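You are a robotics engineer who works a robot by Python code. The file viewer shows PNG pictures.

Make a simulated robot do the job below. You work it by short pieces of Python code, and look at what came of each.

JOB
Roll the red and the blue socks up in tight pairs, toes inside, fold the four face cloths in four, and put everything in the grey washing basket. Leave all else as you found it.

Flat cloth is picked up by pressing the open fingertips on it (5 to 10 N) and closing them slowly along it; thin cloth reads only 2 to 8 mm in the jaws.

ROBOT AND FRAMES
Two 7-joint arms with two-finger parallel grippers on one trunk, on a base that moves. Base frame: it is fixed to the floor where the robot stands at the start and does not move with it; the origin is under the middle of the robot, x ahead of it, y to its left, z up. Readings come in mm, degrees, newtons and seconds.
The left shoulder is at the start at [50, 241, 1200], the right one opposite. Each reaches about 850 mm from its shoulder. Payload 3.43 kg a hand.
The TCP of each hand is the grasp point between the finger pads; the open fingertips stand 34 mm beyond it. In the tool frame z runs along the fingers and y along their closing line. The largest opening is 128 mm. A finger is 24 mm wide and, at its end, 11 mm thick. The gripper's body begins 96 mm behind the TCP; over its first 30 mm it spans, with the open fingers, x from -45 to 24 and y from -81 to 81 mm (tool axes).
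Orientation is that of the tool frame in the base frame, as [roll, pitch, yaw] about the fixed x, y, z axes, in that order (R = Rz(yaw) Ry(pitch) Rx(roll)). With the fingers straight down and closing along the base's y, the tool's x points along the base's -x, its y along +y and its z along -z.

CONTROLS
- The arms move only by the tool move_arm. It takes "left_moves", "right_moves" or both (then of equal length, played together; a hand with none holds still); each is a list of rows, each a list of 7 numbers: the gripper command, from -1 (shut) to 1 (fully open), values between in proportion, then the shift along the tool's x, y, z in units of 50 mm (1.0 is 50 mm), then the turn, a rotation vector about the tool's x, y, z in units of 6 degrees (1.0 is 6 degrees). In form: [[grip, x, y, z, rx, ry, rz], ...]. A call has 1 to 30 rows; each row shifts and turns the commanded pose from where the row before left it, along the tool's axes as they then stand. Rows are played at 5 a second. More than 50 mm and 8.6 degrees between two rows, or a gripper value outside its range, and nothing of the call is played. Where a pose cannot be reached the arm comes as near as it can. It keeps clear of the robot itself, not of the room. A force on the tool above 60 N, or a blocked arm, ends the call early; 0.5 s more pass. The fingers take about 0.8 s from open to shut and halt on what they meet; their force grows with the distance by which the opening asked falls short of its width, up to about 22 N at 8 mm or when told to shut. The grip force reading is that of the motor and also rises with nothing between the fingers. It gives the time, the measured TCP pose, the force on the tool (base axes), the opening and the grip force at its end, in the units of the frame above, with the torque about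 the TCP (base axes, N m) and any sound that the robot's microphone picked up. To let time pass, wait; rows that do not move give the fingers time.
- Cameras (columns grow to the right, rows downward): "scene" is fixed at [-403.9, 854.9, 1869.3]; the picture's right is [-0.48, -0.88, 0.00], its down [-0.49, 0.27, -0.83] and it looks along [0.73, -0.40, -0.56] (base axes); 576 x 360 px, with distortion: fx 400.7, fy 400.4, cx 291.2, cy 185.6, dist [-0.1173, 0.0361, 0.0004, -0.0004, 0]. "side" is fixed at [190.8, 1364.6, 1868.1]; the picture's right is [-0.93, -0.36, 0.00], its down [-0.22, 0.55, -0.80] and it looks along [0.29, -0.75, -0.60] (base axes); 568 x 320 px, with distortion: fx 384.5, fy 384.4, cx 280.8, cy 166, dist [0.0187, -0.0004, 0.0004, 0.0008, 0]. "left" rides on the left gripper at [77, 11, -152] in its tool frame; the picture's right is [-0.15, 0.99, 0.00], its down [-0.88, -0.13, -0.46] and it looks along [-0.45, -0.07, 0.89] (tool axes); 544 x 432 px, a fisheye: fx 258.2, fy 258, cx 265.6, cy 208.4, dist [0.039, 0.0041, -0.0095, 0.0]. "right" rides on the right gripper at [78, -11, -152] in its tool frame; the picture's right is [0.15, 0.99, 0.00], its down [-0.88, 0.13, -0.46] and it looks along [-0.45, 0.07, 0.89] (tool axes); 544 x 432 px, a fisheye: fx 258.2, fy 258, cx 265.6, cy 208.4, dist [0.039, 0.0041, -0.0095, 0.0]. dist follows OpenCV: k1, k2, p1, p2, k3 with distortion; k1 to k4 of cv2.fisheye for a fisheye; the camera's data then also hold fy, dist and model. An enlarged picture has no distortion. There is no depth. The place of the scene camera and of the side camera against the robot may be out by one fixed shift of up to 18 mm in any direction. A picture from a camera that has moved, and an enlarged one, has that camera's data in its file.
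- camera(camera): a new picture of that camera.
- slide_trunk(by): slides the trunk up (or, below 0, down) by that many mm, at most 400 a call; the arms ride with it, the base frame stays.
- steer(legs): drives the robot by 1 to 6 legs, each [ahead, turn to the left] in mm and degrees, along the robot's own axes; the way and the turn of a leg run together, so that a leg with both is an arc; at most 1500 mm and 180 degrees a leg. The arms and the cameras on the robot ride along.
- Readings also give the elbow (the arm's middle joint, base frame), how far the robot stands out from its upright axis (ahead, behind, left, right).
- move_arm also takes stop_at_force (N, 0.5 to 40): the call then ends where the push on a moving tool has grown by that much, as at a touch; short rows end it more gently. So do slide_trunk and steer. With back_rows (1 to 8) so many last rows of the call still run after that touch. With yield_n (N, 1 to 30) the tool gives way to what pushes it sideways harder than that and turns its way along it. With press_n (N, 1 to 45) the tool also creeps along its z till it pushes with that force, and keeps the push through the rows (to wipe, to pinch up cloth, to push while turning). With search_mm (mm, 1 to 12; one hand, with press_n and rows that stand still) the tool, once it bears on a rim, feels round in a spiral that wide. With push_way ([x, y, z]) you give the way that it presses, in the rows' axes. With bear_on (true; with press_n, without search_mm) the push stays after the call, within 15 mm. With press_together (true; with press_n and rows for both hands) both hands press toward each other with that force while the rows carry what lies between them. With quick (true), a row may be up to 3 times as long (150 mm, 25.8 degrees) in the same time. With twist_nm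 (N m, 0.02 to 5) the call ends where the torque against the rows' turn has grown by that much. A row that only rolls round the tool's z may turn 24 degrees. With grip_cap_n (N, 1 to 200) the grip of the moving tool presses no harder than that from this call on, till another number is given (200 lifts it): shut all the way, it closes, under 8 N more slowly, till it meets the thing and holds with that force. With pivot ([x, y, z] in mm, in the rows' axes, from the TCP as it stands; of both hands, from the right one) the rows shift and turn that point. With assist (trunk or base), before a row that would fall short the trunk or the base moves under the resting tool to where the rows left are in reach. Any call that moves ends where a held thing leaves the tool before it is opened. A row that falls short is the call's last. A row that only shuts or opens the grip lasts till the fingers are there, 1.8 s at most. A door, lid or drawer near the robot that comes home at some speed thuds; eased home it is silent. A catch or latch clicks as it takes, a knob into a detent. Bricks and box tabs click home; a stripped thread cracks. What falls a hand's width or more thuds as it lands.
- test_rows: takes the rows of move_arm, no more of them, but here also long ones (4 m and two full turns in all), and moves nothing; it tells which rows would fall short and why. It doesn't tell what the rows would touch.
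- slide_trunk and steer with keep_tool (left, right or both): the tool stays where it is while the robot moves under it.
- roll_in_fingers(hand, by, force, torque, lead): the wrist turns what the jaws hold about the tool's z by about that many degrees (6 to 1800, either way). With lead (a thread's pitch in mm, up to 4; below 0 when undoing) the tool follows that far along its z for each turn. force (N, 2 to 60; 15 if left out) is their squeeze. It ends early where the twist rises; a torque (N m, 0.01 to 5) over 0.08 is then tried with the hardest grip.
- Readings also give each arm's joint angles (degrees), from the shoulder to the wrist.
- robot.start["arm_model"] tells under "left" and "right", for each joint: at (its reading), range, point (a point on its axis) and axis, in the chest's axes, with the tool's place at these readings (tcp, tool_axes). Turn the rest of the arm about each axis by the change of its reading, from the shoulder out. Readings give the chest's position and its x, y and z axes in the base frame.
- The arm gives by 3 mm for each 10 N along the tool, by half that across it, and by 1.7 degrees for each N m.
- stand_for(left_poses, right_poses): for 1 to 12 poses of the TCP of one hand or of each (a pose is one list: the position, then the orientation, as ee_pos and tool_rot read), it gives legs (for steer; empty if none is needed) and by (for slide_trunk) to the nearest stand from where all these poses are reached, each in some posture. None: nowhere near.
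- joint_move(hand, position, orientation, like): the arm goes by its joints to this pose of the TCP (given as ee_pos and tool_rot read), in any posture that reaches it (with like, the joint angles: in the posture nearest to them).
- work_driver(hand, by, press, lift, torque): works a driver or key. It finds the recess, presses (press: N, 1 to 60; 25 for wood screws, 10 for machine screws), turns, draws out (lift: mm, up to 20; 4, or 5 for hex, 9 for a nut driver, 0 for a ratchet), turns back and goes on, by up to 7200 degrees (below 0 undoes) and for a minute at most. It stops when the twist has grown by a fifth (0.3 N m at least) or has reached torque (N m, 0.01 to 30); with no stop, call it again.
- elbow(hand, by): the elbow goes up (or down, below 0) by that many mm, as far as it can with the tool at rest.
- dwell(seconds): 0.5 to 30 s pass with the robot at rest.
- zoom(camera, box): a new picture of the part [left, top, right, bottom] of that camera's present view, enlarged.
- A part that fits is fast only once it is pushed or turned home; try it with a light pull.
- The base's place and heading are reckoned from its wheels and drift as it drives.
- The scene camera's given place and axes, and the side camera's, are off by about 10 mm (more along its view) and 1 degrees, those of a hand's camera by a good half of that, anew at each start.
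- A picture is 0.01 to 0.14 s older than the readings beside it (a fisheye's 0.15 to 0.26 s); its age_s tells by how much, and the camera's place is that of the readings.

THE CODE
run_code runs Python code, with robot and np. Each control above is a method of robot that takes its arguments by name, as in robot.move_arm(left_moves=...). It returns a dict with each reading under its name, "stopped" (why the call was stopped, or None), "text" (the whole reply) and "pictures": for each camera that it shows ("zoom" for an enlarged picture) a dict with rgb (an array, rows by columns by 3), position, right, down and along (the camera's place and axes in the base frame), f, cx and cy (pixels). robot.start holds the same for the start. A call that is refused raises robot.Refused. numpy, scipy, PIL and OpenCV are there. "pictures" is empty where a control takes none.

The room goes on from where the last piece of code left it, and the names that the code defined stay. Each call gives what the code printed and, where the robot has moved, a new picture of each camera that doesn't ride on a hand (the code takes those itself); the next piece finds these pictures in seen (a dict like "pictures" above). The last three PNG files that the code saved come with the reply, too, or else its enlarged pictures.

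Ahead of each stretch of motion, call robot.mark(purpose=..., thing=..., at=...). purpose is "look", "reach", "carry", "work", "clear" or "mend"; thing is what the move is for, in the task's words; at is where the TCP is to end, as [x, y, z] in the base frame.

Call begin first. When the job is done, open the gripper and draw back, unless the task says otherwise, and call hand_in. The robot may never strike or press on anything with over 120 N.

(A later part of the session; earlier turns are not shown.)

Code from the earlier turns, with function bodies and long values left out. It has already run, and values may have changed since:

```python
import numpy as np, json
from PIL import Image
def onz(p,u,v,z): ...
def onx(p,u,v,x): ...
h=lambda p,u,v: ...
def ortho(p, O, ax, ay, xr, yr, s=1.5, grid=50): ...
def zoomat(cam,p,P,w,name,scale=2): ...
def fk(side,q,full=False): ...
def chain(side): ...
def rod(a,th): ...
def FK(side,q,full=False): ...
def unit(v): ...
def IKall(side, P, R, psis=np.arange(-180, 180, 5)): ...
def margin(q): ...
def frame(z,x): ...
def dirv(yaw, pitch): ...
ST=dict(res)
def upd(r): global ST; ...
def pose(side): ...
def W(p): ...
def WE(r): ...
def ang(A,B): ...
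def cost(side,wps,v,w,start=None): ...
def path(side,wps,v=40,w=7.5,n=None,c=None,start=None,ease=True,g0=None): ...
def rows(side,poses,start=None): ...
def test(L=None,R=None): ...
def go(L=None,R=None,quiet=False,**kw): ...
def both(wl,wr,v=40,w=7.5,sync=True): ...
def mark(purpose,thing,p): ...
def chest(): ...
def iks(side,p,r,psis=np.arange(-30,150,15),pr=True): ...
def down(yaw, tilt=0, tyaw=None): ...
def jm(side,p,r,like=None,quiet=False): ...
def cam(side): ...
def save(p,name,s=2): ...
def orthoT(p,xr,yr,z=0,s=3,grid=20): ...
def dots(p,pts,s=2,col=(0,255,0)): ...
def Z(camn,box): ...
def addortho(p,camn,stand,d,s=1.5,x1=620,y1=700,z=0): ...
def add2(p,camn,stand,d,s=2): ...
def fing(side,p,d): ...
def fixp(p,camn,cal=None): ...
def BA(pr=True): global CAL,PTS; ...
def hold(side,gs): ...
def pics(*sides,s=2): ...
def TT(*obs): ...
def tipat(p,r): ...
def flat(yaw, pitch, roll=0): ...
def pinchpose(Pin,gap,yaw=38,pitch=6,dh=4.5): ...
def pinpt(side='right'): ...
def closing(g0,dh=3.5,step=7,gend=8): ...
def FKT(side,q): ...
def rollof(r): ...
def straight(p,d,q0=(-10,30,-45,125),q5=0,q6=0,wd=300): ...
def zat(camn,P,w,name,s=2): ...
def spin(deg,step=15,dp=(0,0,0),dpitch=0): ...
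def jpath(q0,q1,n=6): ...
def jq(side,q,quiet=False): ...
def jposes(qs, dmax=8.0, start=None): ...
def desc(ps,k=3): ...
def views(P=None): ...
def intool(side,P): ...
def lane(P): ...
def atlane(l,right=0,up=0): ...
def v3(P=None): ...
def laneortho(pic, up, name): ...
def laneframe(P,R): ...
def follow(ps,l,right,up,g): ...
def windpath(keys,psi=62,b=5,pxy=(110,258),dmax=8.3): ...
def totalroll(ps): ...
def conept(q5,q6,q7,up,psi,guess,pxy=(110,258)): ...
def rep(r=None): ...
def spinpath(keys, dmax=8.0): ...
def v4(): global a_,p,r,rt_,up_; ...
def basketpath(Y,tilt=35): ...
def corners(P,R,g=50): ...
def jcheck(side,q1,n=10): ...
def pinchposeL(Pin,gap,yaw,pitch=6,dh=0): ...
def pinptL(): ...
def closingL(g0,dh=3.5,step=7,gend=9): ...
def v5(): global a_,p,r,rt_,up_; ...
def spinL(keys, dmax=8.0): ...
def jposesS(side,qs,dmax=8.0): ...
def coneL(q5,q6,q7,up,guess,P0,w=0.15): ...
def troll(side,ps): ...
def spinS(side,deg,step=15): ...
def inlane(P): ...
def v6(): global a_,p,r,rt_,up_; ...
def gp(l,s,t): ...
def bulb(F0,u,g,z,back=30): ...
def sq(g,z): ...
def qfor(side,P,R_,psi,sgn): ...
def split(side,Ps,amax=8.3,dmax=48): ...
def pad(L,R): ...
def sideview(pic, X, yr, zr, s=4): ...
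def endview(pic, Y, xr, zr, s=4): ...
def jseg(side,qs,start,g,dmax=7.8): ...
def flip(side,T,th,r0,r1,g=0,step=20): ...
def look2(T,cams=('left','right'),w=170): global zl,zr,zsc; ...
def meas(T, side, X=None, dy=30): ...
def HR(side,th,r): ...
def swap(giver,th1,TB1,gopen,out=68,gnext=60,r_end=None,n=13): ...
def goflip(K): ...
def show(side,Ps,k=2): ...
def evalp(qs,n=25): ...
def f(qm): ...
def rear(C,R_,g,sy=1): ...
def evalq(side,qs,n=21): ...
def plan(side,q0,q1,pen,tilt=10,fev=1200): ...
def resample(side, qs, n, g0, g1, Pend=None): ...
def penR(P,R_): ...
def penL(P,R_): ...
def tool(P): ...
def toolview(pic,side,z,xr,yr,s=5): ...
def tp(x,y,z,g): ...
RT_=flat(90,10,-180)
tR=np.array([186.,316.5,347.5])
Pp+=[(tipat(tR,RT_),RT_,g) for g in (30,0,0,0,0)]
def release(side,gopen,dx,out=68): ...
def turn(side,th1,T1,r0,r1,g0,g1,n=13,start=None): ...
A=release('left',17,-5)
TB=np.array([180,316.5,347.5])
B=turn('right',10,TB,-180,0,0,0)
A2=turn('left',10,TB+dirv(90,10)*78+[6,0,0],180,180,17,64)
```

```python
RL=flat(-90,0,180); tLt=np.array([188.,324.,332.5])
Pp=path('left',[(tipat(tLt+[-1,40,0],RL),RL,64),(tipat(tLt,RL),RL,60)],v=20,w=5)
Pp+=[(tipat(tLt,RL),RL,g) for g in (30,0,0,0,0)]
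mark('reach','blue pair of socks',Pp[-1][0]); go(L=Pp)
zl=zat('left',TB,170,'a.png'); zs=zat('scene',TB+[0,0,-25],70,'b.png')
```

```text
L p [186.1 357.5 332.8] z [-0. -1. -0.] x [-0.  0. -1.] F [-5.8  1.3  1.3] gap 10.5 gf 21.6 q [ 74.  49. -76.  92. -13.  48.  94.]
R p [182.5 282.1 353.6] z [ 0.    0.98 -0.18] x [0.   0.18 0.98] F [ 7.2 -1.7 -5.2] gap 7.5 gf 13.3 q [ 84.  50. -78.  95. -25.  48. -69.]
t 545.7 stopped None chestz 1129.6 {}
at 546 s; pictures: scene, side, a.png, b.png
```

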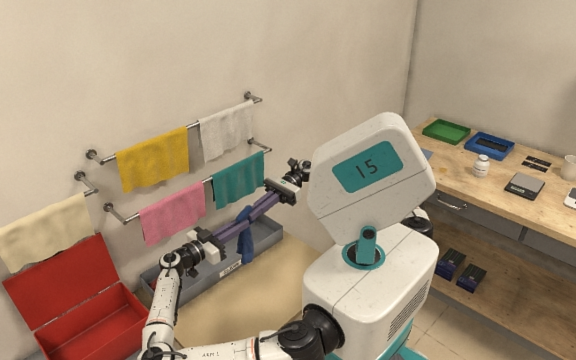

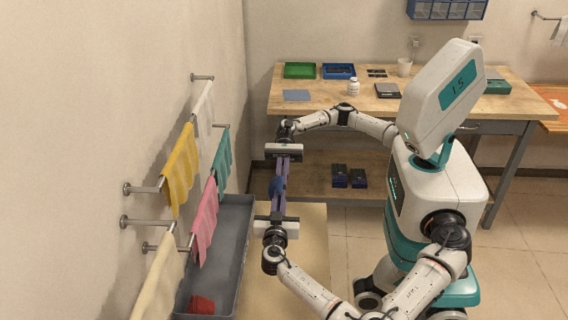

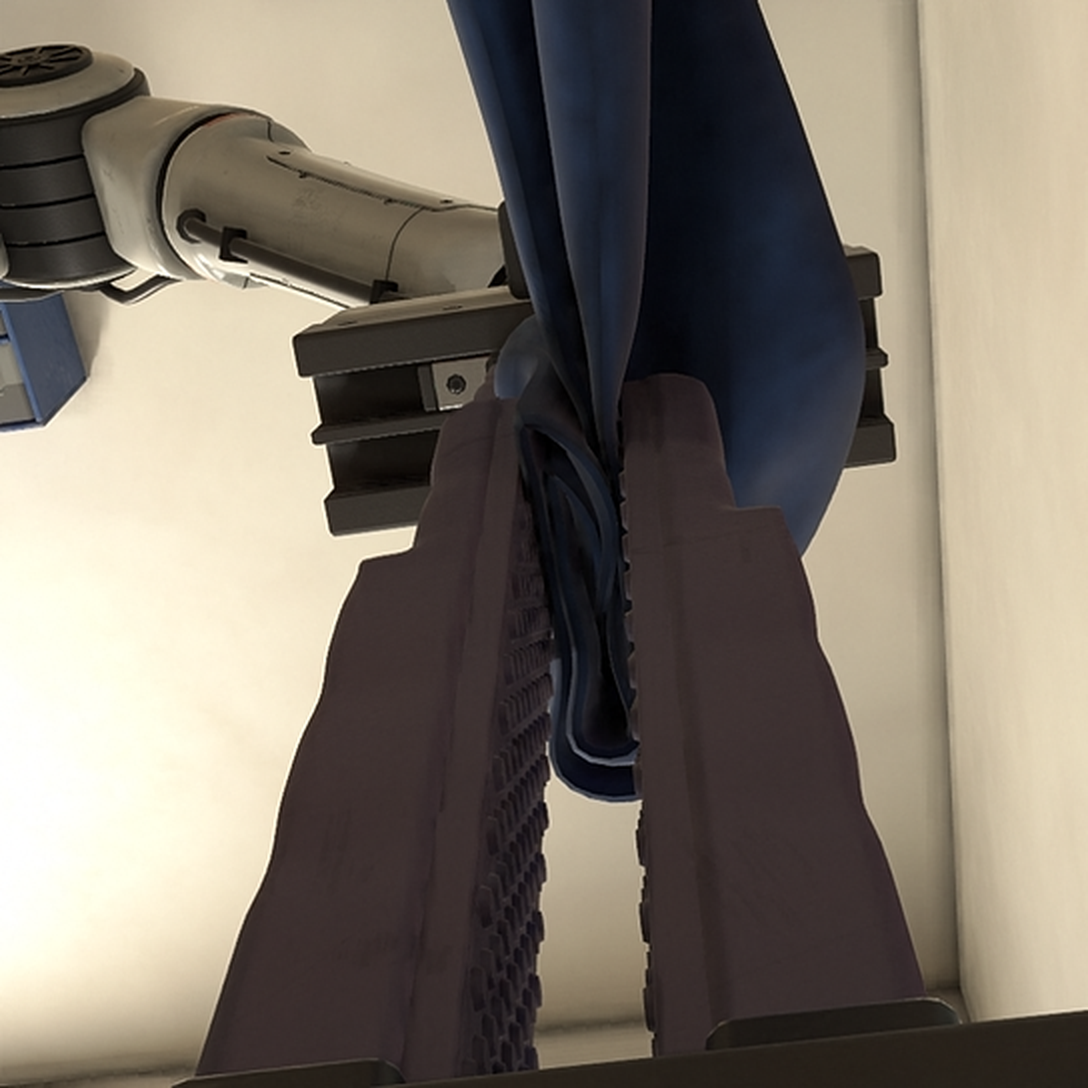

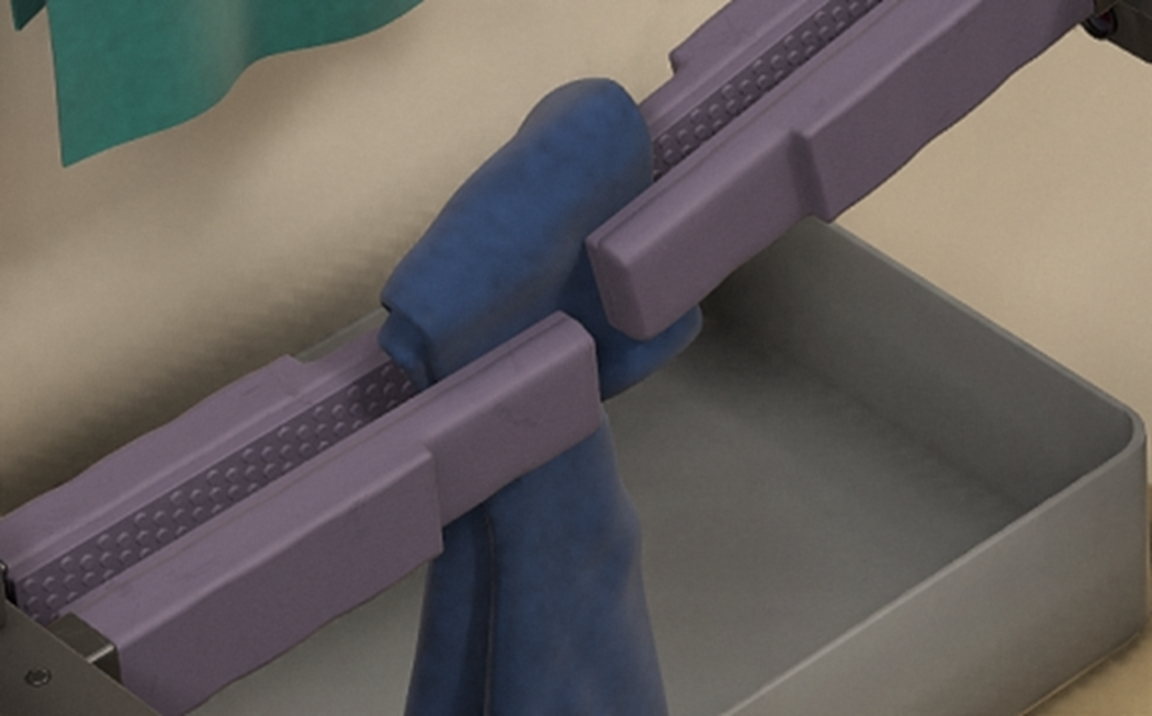

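```python
A=release('right',19,-4)
TB=np.array([180,324.,333.])
pe=A[-1]
A2=turn('right',-8,TB-dirv(90,-8)*88+[6,0,0],0,-180,19,72,n=22,start=pe[:2])
B=[(pose('left')[0],pose('left')[1],0)]*len(A)+turn('left',-8,TB,180,0,0,0,n=22)
t=test(L=B,R=A+A2)
if 'every row' in t:
    mark('work','blue pair of socks',B[-1][0]); go(L=B,R=A+A2)
    zz,zs=meas(TB,'right',dy=35)
```

```text
test 30 rows: every row is in reach
L p [181.9 357.4 337.8] z [-0.   -0.99 -0.14] x [ 0.   -0.14  0.99] F [-2.7  2.4  1.6] gap 9.9 gf 20.3 q [ 57.  40. -42.  94. -52.  61. -55.]
R p [184.7 203.9 316.6] z [-0.01  0.99  0.14] x [-0.    0.14 -0.99] F [ 5.5 -2.5 -3.1] gap 71.7 gf 0.0 q [  91.   55. -108.   88.   21.   62.   66.]
t 552.3 stopped None chestz 1129.5 {}
at 553 s; pictures: scene, side, x.png, d.png
```

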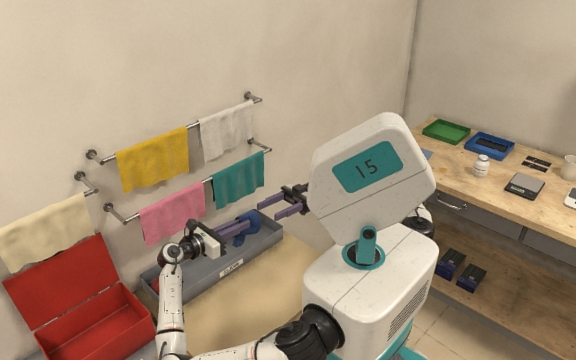

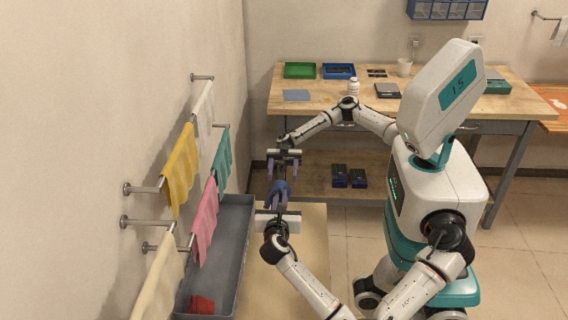

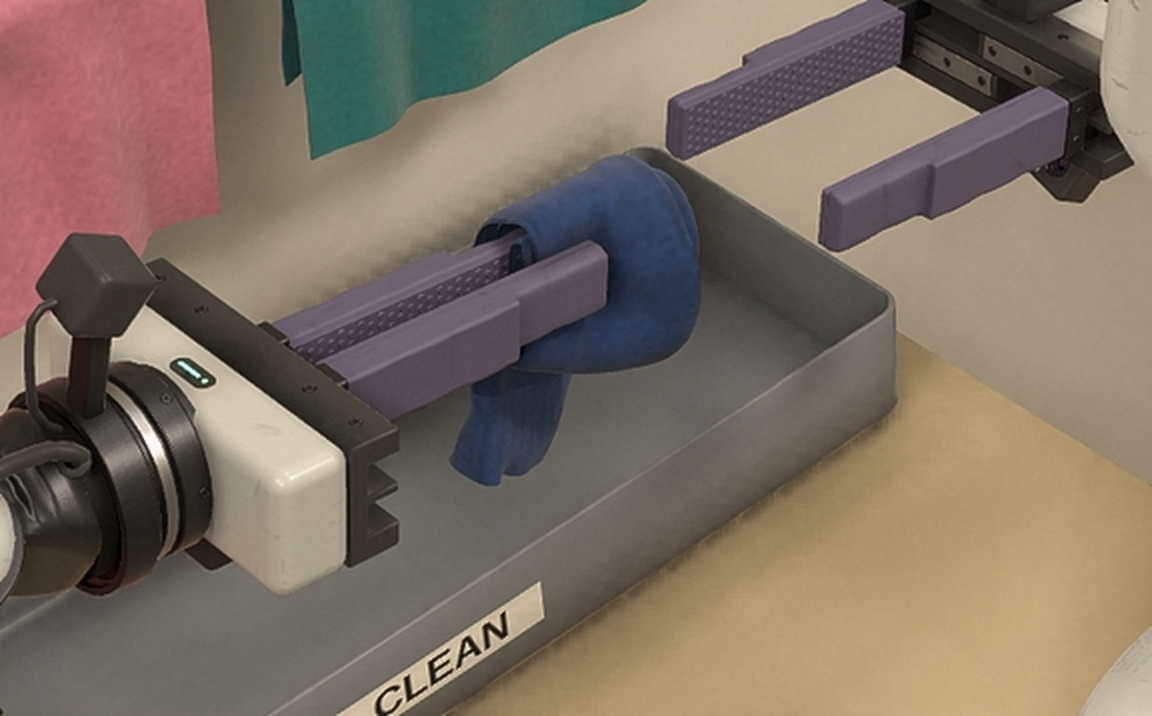

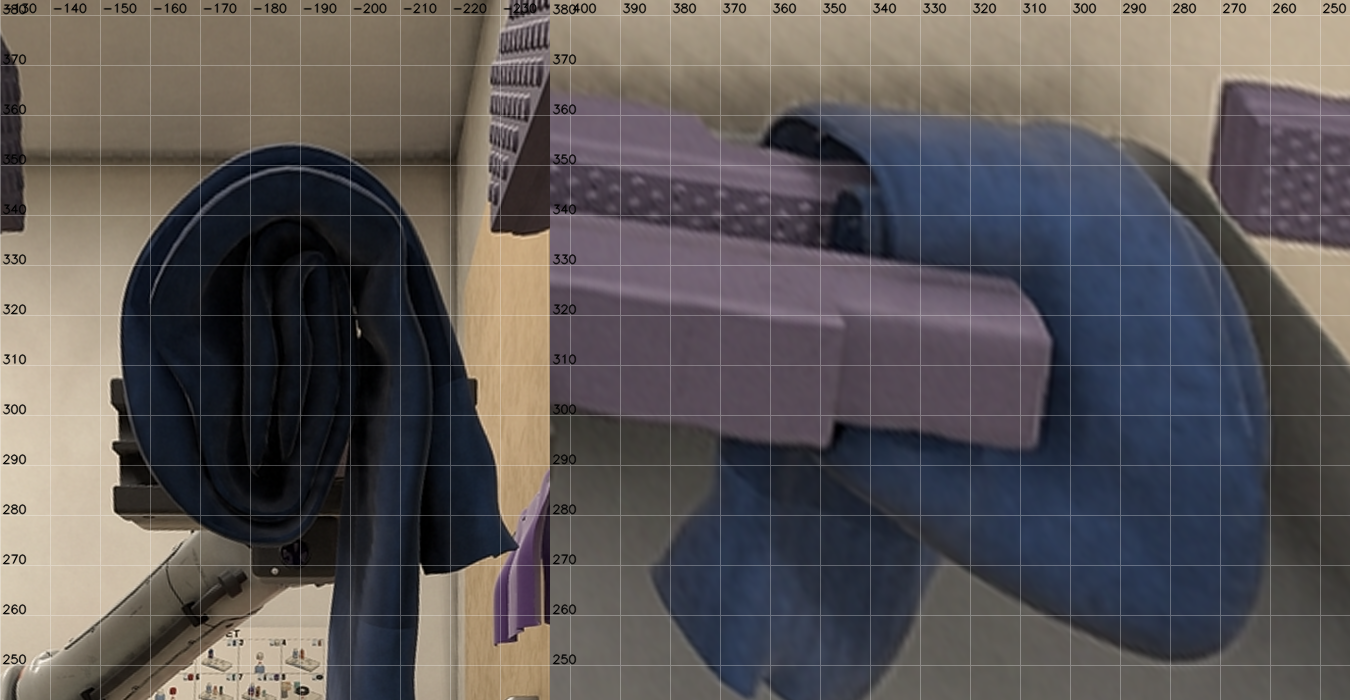

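```python
RT_=flat(90,8,-180); tR=np.array([187.,315.,317.])
Pp=path('right',[(tipat(tR-dirv(90,8)*50+[1,0,0],RT_),RT_,84),(tipat(tR,RT_),RT_,84)],v=18,w=5)
Pp+=[(tipat(tR,RT_),RT_,g) for g in (50,25,0,0,0,0)]
test(R=Pp)
mark('reach','blue pair of socks',Pp[-1][0]); go(R=Pp)
zr=zat('right',TB+[0,0,-20],190,'a.png'); zs=zat('scene',TB+[0,-10,-30],75,'b.png'); zl=zat('left',TB+[0,0,-20],190,'c.png')
```

```text
test 13 rows: every row is in reach
L p [182.7 357.9 337.1] z [ 0.   -0.99 -0.14] x [ 0.   -0.14  0.99] F [1.8 1.1 0.6] gap 9.9 gf 20.2 q [ 57.  40. -42.  94. -52.  60. -55.]
R p [186.1 281.  321.5] z [-0.01  0.99 -0.14] x [ 0.   -0.14 -0.99] F [ 0.6 -2.1 -3.8] gap 13.3 gf 21.0 q [ 103.   48. -113.   94.   10.   46.   80.]
t 557.6 stopped None chestz 1131.0 {}
at 558 s; pictures: scene, side, a.png, b.png, c.png
```

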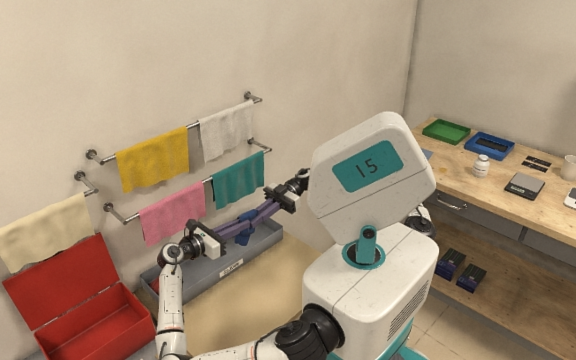

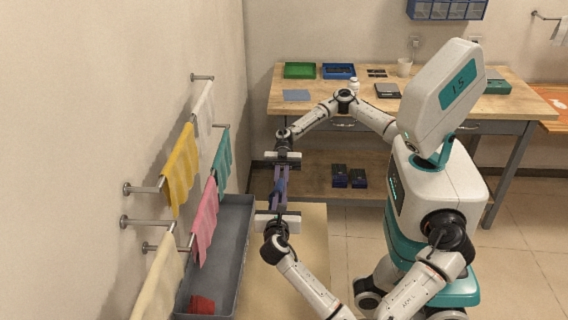

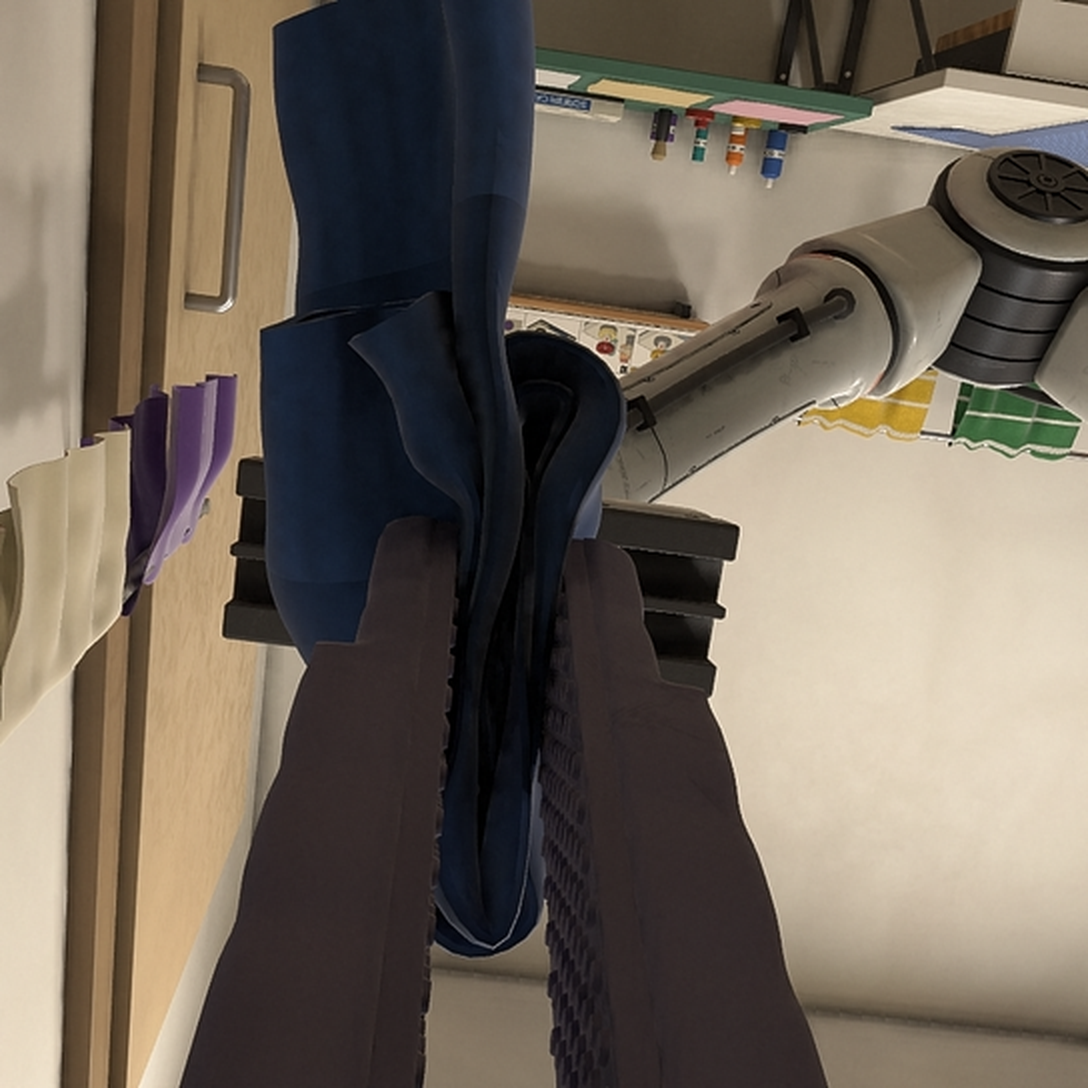

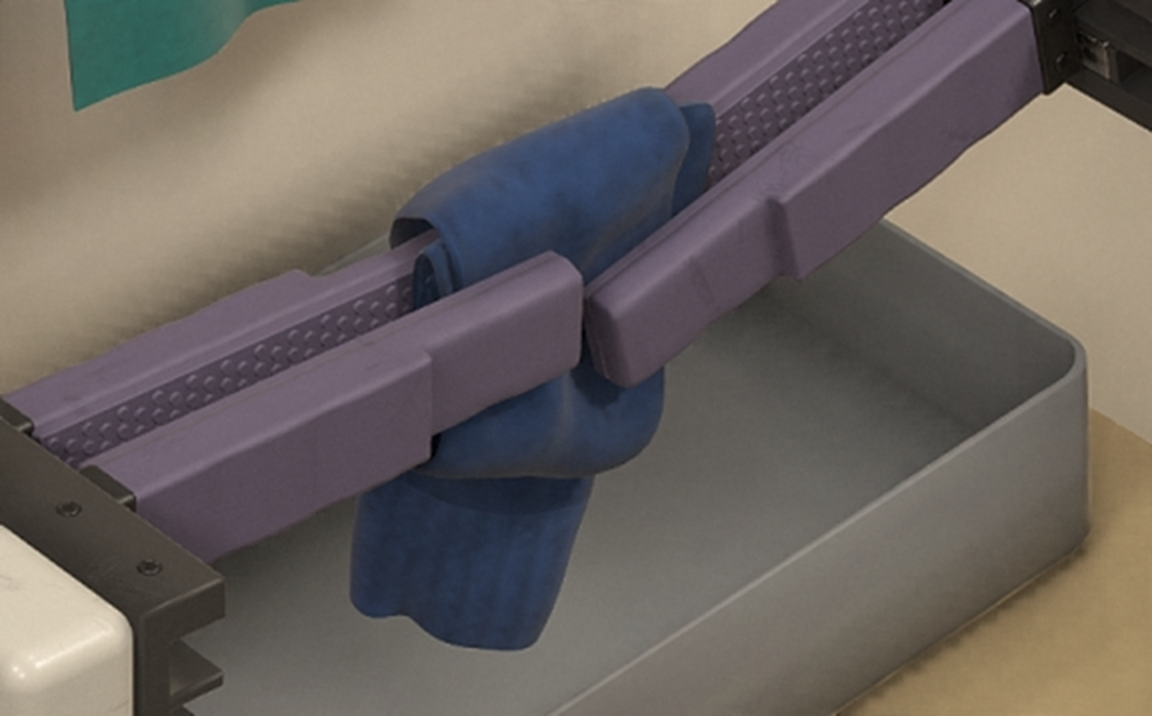

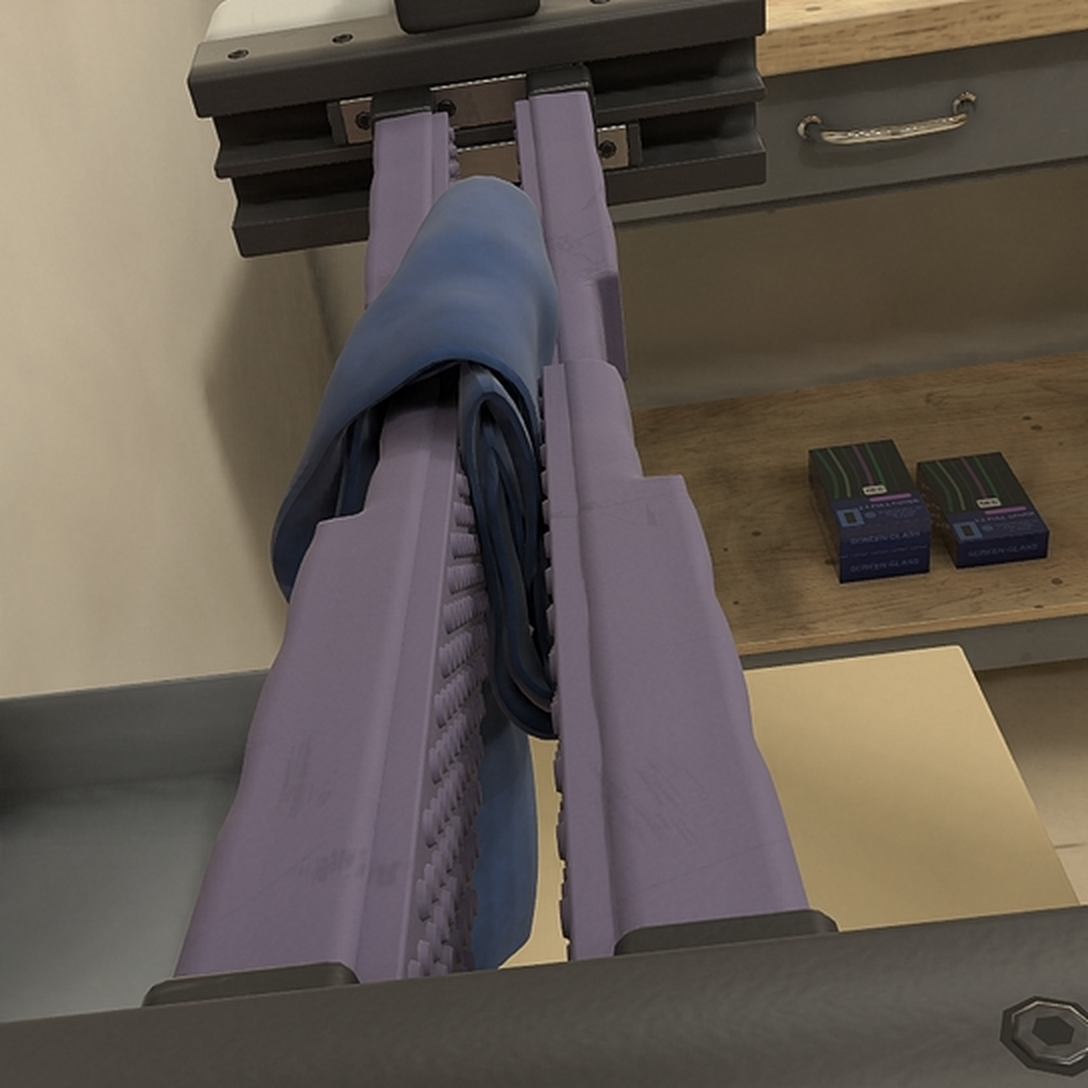

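```python
A=release('left',21,-3,out=85)
mark('clear','blue pair of socks',A[-1][0]); go(L=A)
zz,zs=meas(np.array([187,320,317.]),'left',X=180,dy=35)
Rm=flat(0,30,-180); Pm=tipat([340,150,170],Rm)
iks('right',Pm,Rm,np.arange(45,135,15))
Rf=flat(-5,32,-187); iks('right',tipat([405,70,45],Rf),Rf,np.arange(45,135,15))
```

```text
L p [178.1 438.  348.7] z [ 0.01 -0.99 -0.15] x [-0.   -0.15  0.99] F [-2.8  1.1  1.8] gap 20.7 gf 0.0 q [ 54.  48. -35.  92. -45.  70. -59.]
R p [187.  281.1 321.5] z [ 0.    0.99 -0.14] x [ 0.   -0.14 -0.99] F [ 2.8 -2.7 -3.7] gap 12.9 gf 20.5 q [ 103.   48. -112.   94.   10.   46.   80.]
t 560.1 stopped None chestz 1131.0 {}
right [310.56 150.   187.  ]
    45 [ 38.  26. -38. 111.   5. -78.  44.] elb [-69. -49. 163.] m 33
    60 [ 48.  35. -52. 111.  11. -76.  57.] elb [-52. -87. 210.] m 33
    75 [ 62.  41. -69. 111.  16. -74.  69.] elb [ -36. -112.  265.] m 33
    90 [ 78.  43. -89. 111.  20. -70.  82.] elb [ -23. -121.  326.] m 33
    90 [  78.   43.  -89.  111. -160.   70.  -98.] elb [ -23. -121.  326.] m 4
    105 [  94.   41. -108.  111.   23.  -65.   94.] elb [ -12. -114.  387.] m 33
    105 [  94.   41. -108.  111. -157.   65.  -86.] elb [ -12. -114.  387.] m 7
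    120 [ 108.   36. -126.  111.   26.  -60.  107.] elb [ -6. -91. 445.] m 21
    120 [ 108.   36. -126.  111. -154.   60.  -73.] elb [ -6. -91. 445.] m 10
right [376.28  72.51  63.02]
    45 [ 35.  27. -38.  86.   2. -54.  53.] elb [-85. -54. 153.] m 50
    60 [ 43.  34. -53.  86.   6. -53.  66.] elb [-68. -85. 190.] m 57
    75 [ 54.  39. -71.  86.   9. -52.  79.] elb [ -49. -104.  232.] m 58
    90 [ 67.  41. -90.  86.  11. -50.  92.] elb [ -29. -110.  278.] m 57
    105 [  80.   39. -110.   86.   14.  -48.  105.] elb [  -9. -103.  324.] m 37
    120 [  91.   34. -127.   86.   15.  -45.  119.] elb [  8. -84. 367.] m 20
at 560 s; pictures: scene, side, x.png, d.png
```

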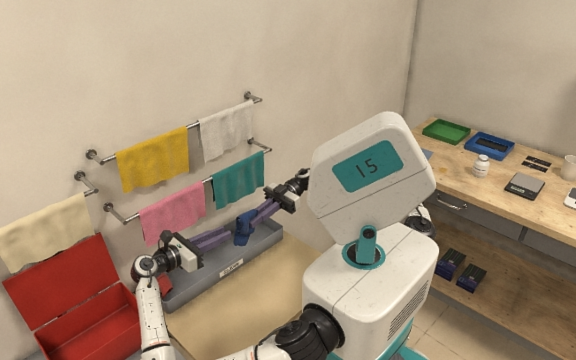

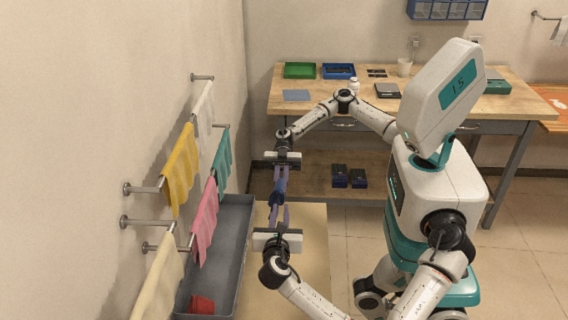

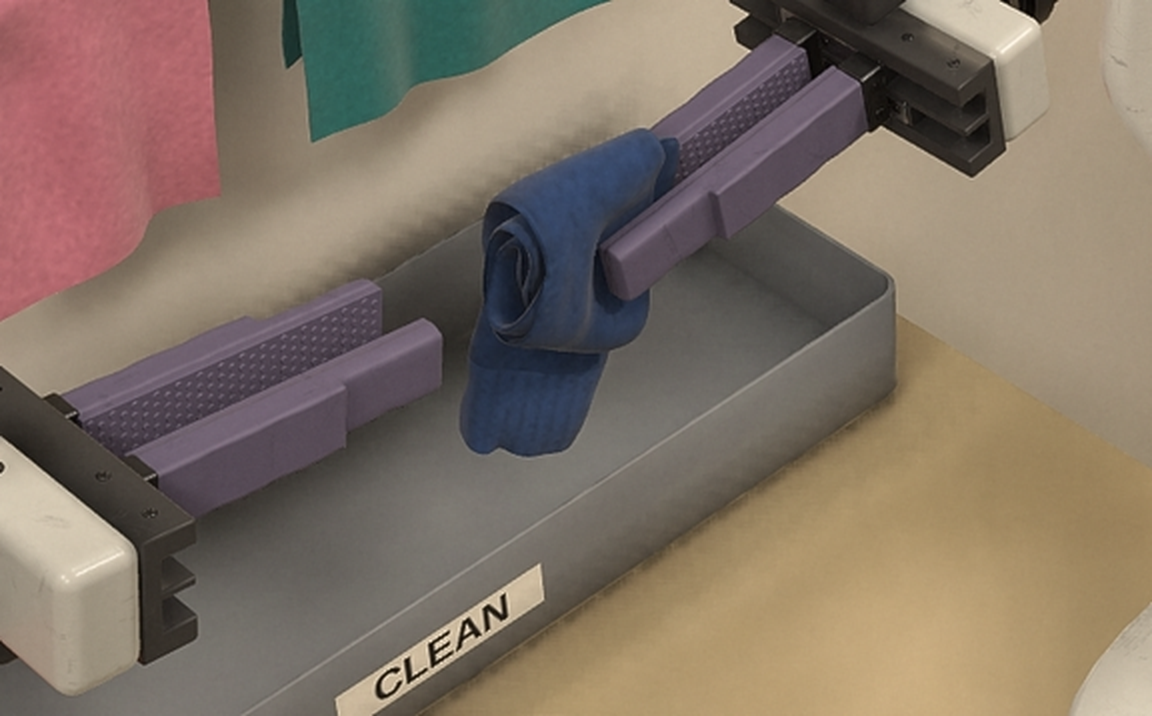

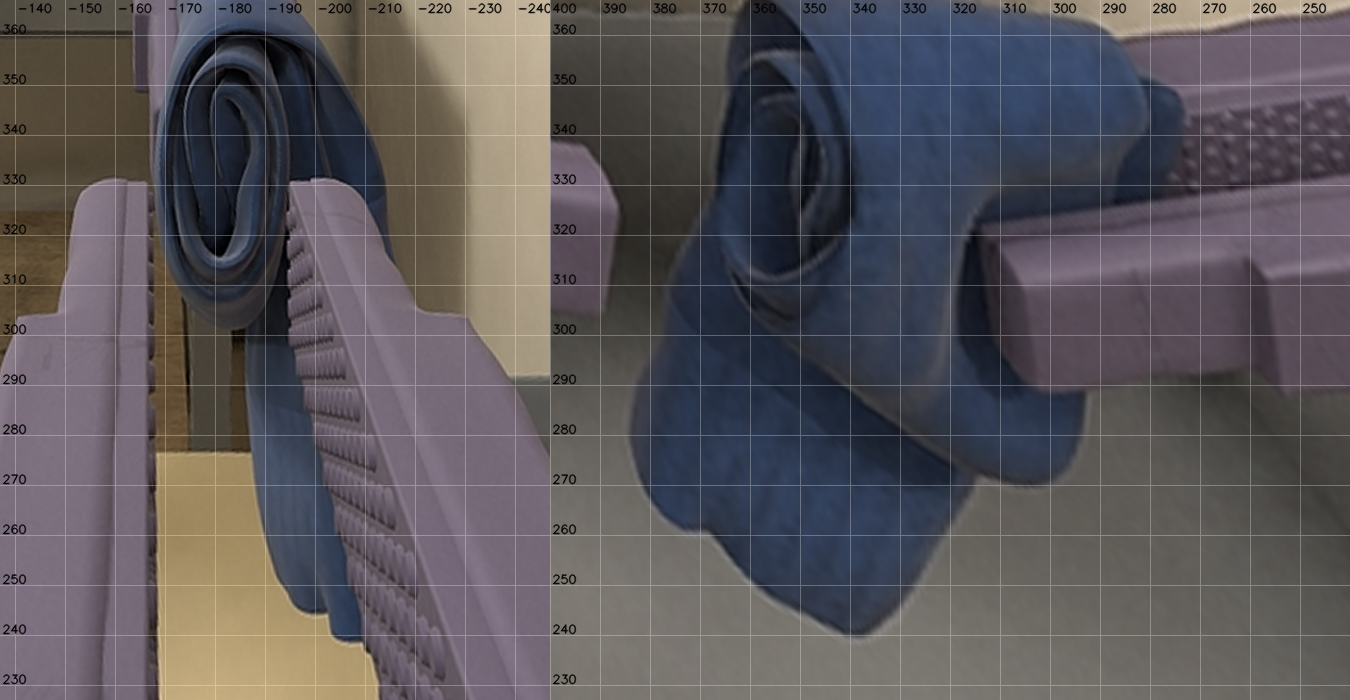

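```python
Rm=flat(0,33,-180); Pm=tipat([345,145,168],Rm)
qR0=np.array(ST['right_joint angles']); qR1=qfor('right',Pm,Rm,100,-1)
def penR(P,R_):
    t=P+34*R_[:,2]; far=t+60*R_[:,2]+35*(-R_[:,0])
    return min(max(far[0]-345,0),max(far[2]-205,0))+min(max(far[1]-385,0),max(far[2]-270,0))+max(165-t[2],0)
qRm=plan('right',qR0,qR1,penR); print(qR0.round(),qRm.round(),qR1.round())
n=int(np.ceil(resample('right',[qR0,qRm,qR1],None,0,0)))+2
A=resample('right',[qR0,qRm,qR1],n,0,0,(Pm,Rm))
Rm2=flat(-1,35,-180)
A+=path('right',[(tipat([385,140,148],Rm),Rm,0),(tipat([404,138,100],Rm2),Rm2,0)],start=(Pm,Rm),v=28)
show('right',A,1); test(R=A)
```

```text
[ 103.   48. -112.   94.   10.   46.   80.] [  90.   47. -107.  101.   15.  -11.   75.] [  90.   42. -102.  109.   28.  -65.   87.]
[201. 317. 304.] z [ 0.06  0.99 -0.15] x [-0.01 -0.15 -0.99] minZ 230.0 maxX 268.0 maxY 321.0
[225. 318. 281.] z [ 0.17  0.97 -0.17] x [-0.03 -0.16 -0.99] minZ 210.0 maxX 277.0 maxY 326.0
[248. 315. 257.] z [ 0.28  0.94 -0.19] x [-0.07 -0.18 -0.98] minZ 191.0 maxX 285.0 maxY 328.0
[268. 309. 235.] z [ 0.37  0.9  -0.22] x [-0.11 -0.2  -0.97] minZ 175.0 maxX 302.0 maxY 326.0
[287. 300. 215.] z [ 0.47  0.84 -0.26] x [-0.16 -0.21 -0.96] minZ 161.0 maxX 320.0 maxY 320.0
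[304. 288. 199.] z [ 0.55  0.78 -0.3 ] x [-0.2  -0.22 -0.95] minZ 153.0 maxX 336.0 maxY 312.0
[320. 273. 189.] z [ 0.63  0.71 -0.33] x [-0.24 -0.23 -0.94] minZ 149.0 maxX 350.0 maxY 300.0
[336. 256. 185.] z [ 0.7   0.62 -0.36] x [-0.27 -0.23 -0.93] minZ 152.0 maxX 363.0 maxY 286.0
[348. 238. 182.] z [ 0.76  0.52 -0.38] x [-0.31 -0.23 -0.92] minZ 154.0 maxX 373.0 maxY 270.0
[356. 220. 179.] z [ 0.8   0.43 -0.41] x [-0.36 -0.21 -0.91] minZ 157.0 maxX 378.0 maxY 254.0
[360. 203. 176.] z [ 0.83  0.34 -0.44] x [-0.4  -0.18 -0.9 ] minZ 161.0 maxX 378.0 maxY 239.0
[360. 186. 173.] z [ 0.85  0.24 -0.47] x [-0.45 -0.13 -0.88] minZ 162.0 maxX 375.0 maxY 230.0
[356. 170. 170.] z [ 0.85  0.14 -0.5 ] x [-0.5  -0.08 -0.86] minZ 160.0 maxX 368.0 maxY 227.0
[349. 153. 169.] z [ 0.85  0.05 -0.53] x [-0.53 -0.03 -0.85] minZ 158.0 maxX 358.0 maxY 222.0
[345. 145. 168.] z [ 0.84  0.   -0.54] x [-0.54 -0.   -0.84] minZ 158.0 maxX 352.0 maxY 220.0
[358. 143. 164.] z [ 0.84  0.   -0.54] x [-0.54 -0.   -0.84] minZ 154.0 maxX 365.0 maxY 218.0
[379. 141. 153.] z [ 0.84  0.   -0.54] x [-0.54 -0.   -0.84] minZ 143.0 maxX 386.0 maxY 216.0
[393. 139. 137.] z [ 0.83 -0.   -0.55] x [-0.55  0.   -0.83] minZ 127.0 maxX 399.0 maxY 215.0
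[402. 138. 114.] z [ 0.82 -0.01 -0.57] x [-0.57  0.01 -0.82] minZ 104.0 maxX 409.0 maxY 216.0
[404. 138. 100.] z [ 0.82 -0.01 -0.57] x [-0.57  0.01 -0.82] minZ 90.0 maxX 412.0 maxY 216.0
test 20 rows: every row is in reach
at 560 s; pictures: scene, side
```

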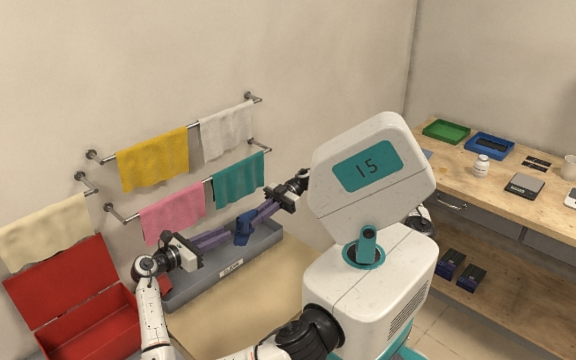

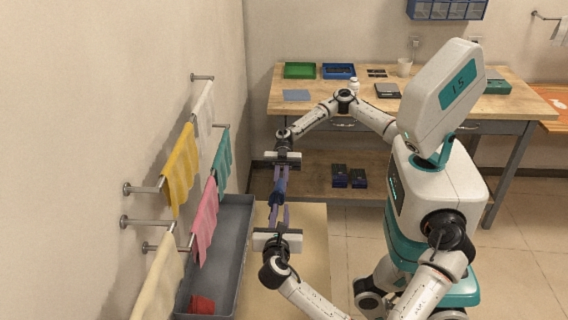

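```python
tz=np.array([P+34*R_[:,2] for P,R_,g in A])
tz[9:17,0]=[356,362,367,371,375,379,385,392]; tz[17,0]=398; tz[9:18,2]=[178,175,171,167,163,158,151,141,128]
A2=[(tipat(t,R_),R_,0) for t,(P,R_,g) in zip(tz,A)]
t=test(R=A2)
if 'every row' in t:
    mark('carry','blue pair of socks',tipat([405,70,38],Rm2)); go(R=A2)
    zr=zat('right',np.array([420,90,50.]),260,'a.png'); zs=zat('scene',np.array([410,110,60.]),90,'b.png'); zd=zat('side',np.array([410,110,60.]),70,'c.png')
```

```text
test 20 rows: every row is in reach
L p [178.  437.5 349.2] z [ 0.01 -0.99 -0.15] x [-0.   -0.15  0.99] F [-2.9  1.2  2.1] gap 20.7 gf 0.1 q [ 54.  48. -35.  92. -45.  70. -59.]
R p [376.1 138.9 119.4] z [ 0.82 -0.01 -0.57] x [-0.57  0.01 -0.82] F [ 3.3 -0.3 -0.8] gap 12.6 gf 19.3 q [  84.   35. -104.   89.   26.  -53.   86.]
t 564.7 stopped None chestz 1131.7 {}
at 565 s; pictures: scene, side, a.png, b.png, c.png
```

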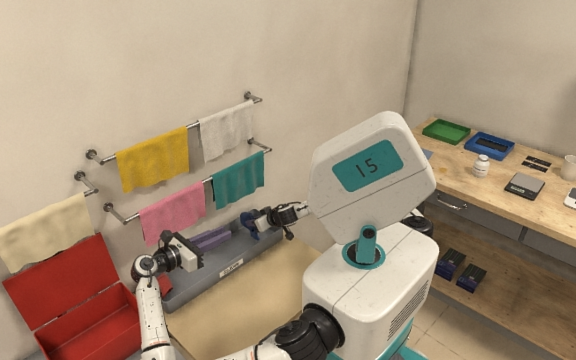

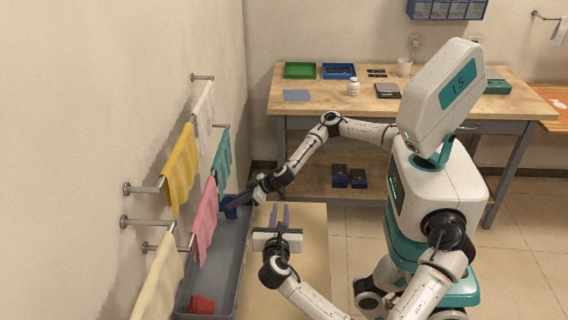

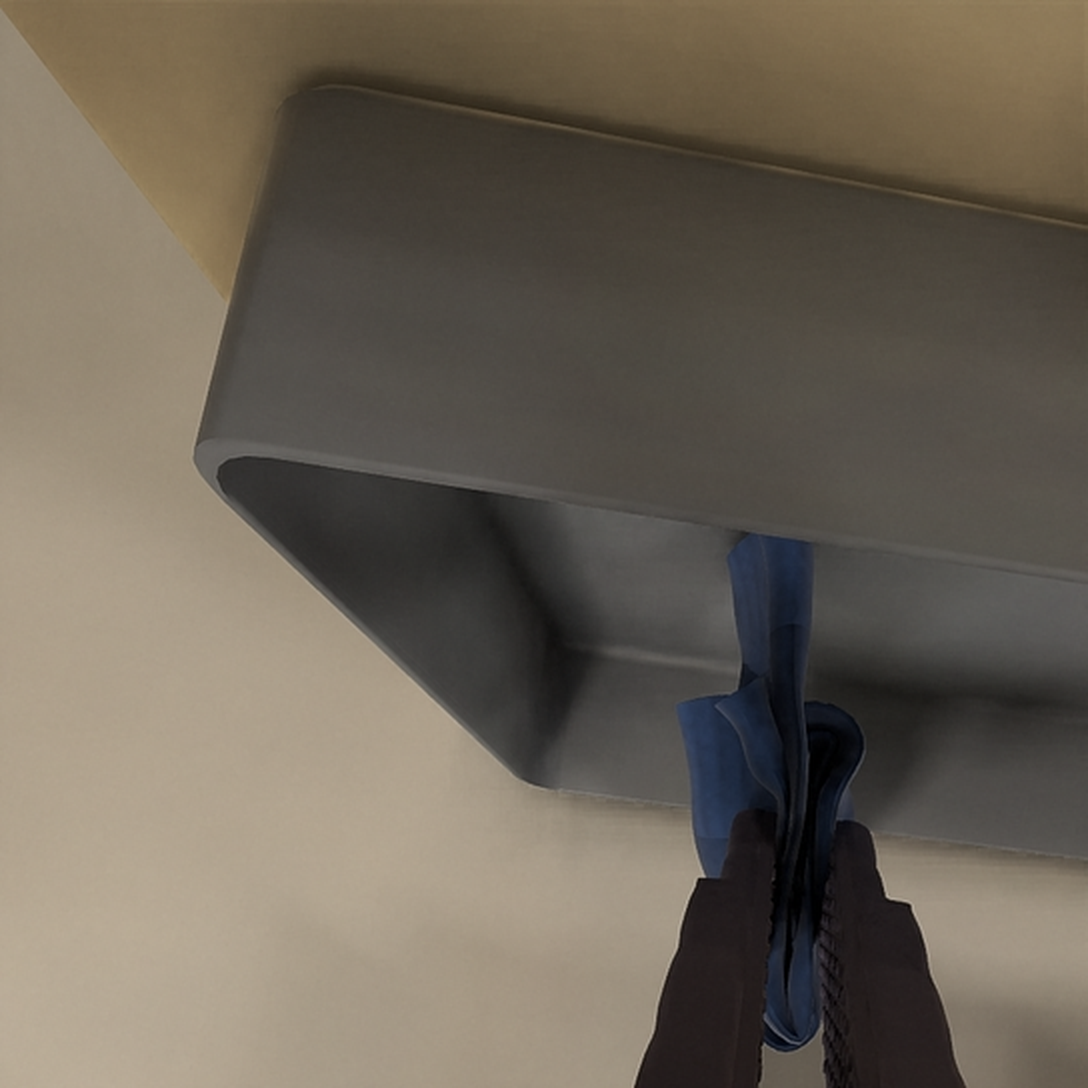

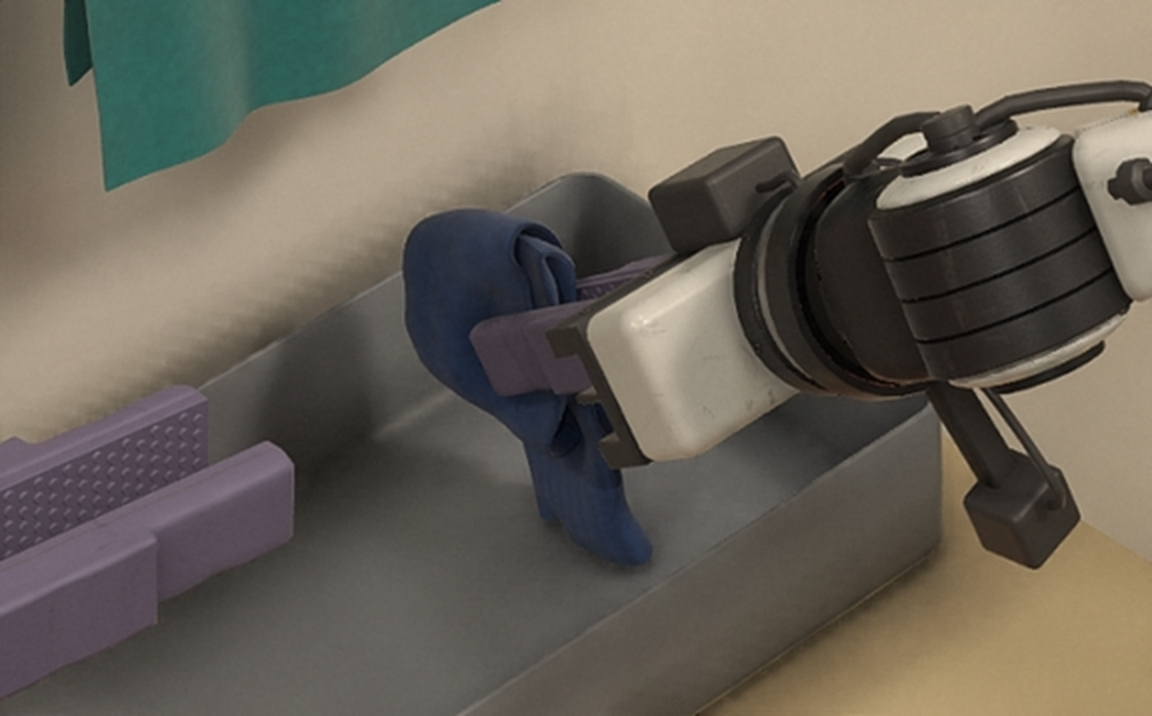

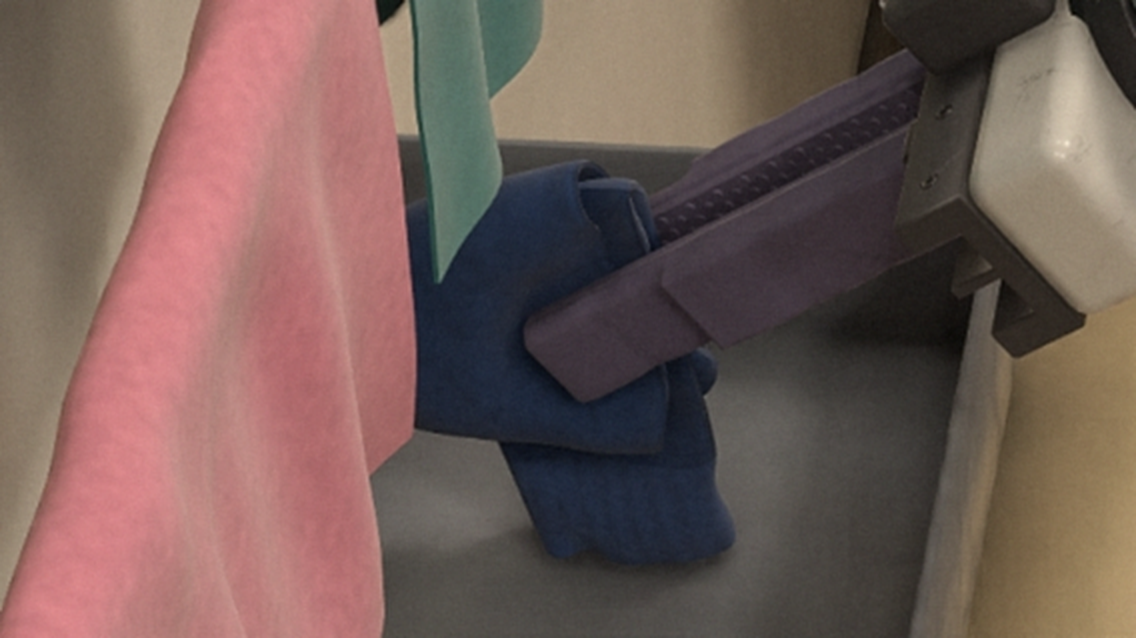

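```python
print(TT((zr,530,785),(zs,585,176)))
a=orthoT(zr,(290,510),(0,170),66,3); b=orthoT(zr,(290,510),(0,170),6,3)
c=endview(zd,135,(340,490),(0,165),4)
Image.fromarray(np.hstack([a,b,c])).save('d.png')
```

```text
(array([478.1,  43.9,  68.5]), [3.7, 3.7])
at 565 s; pictures: d.png
```

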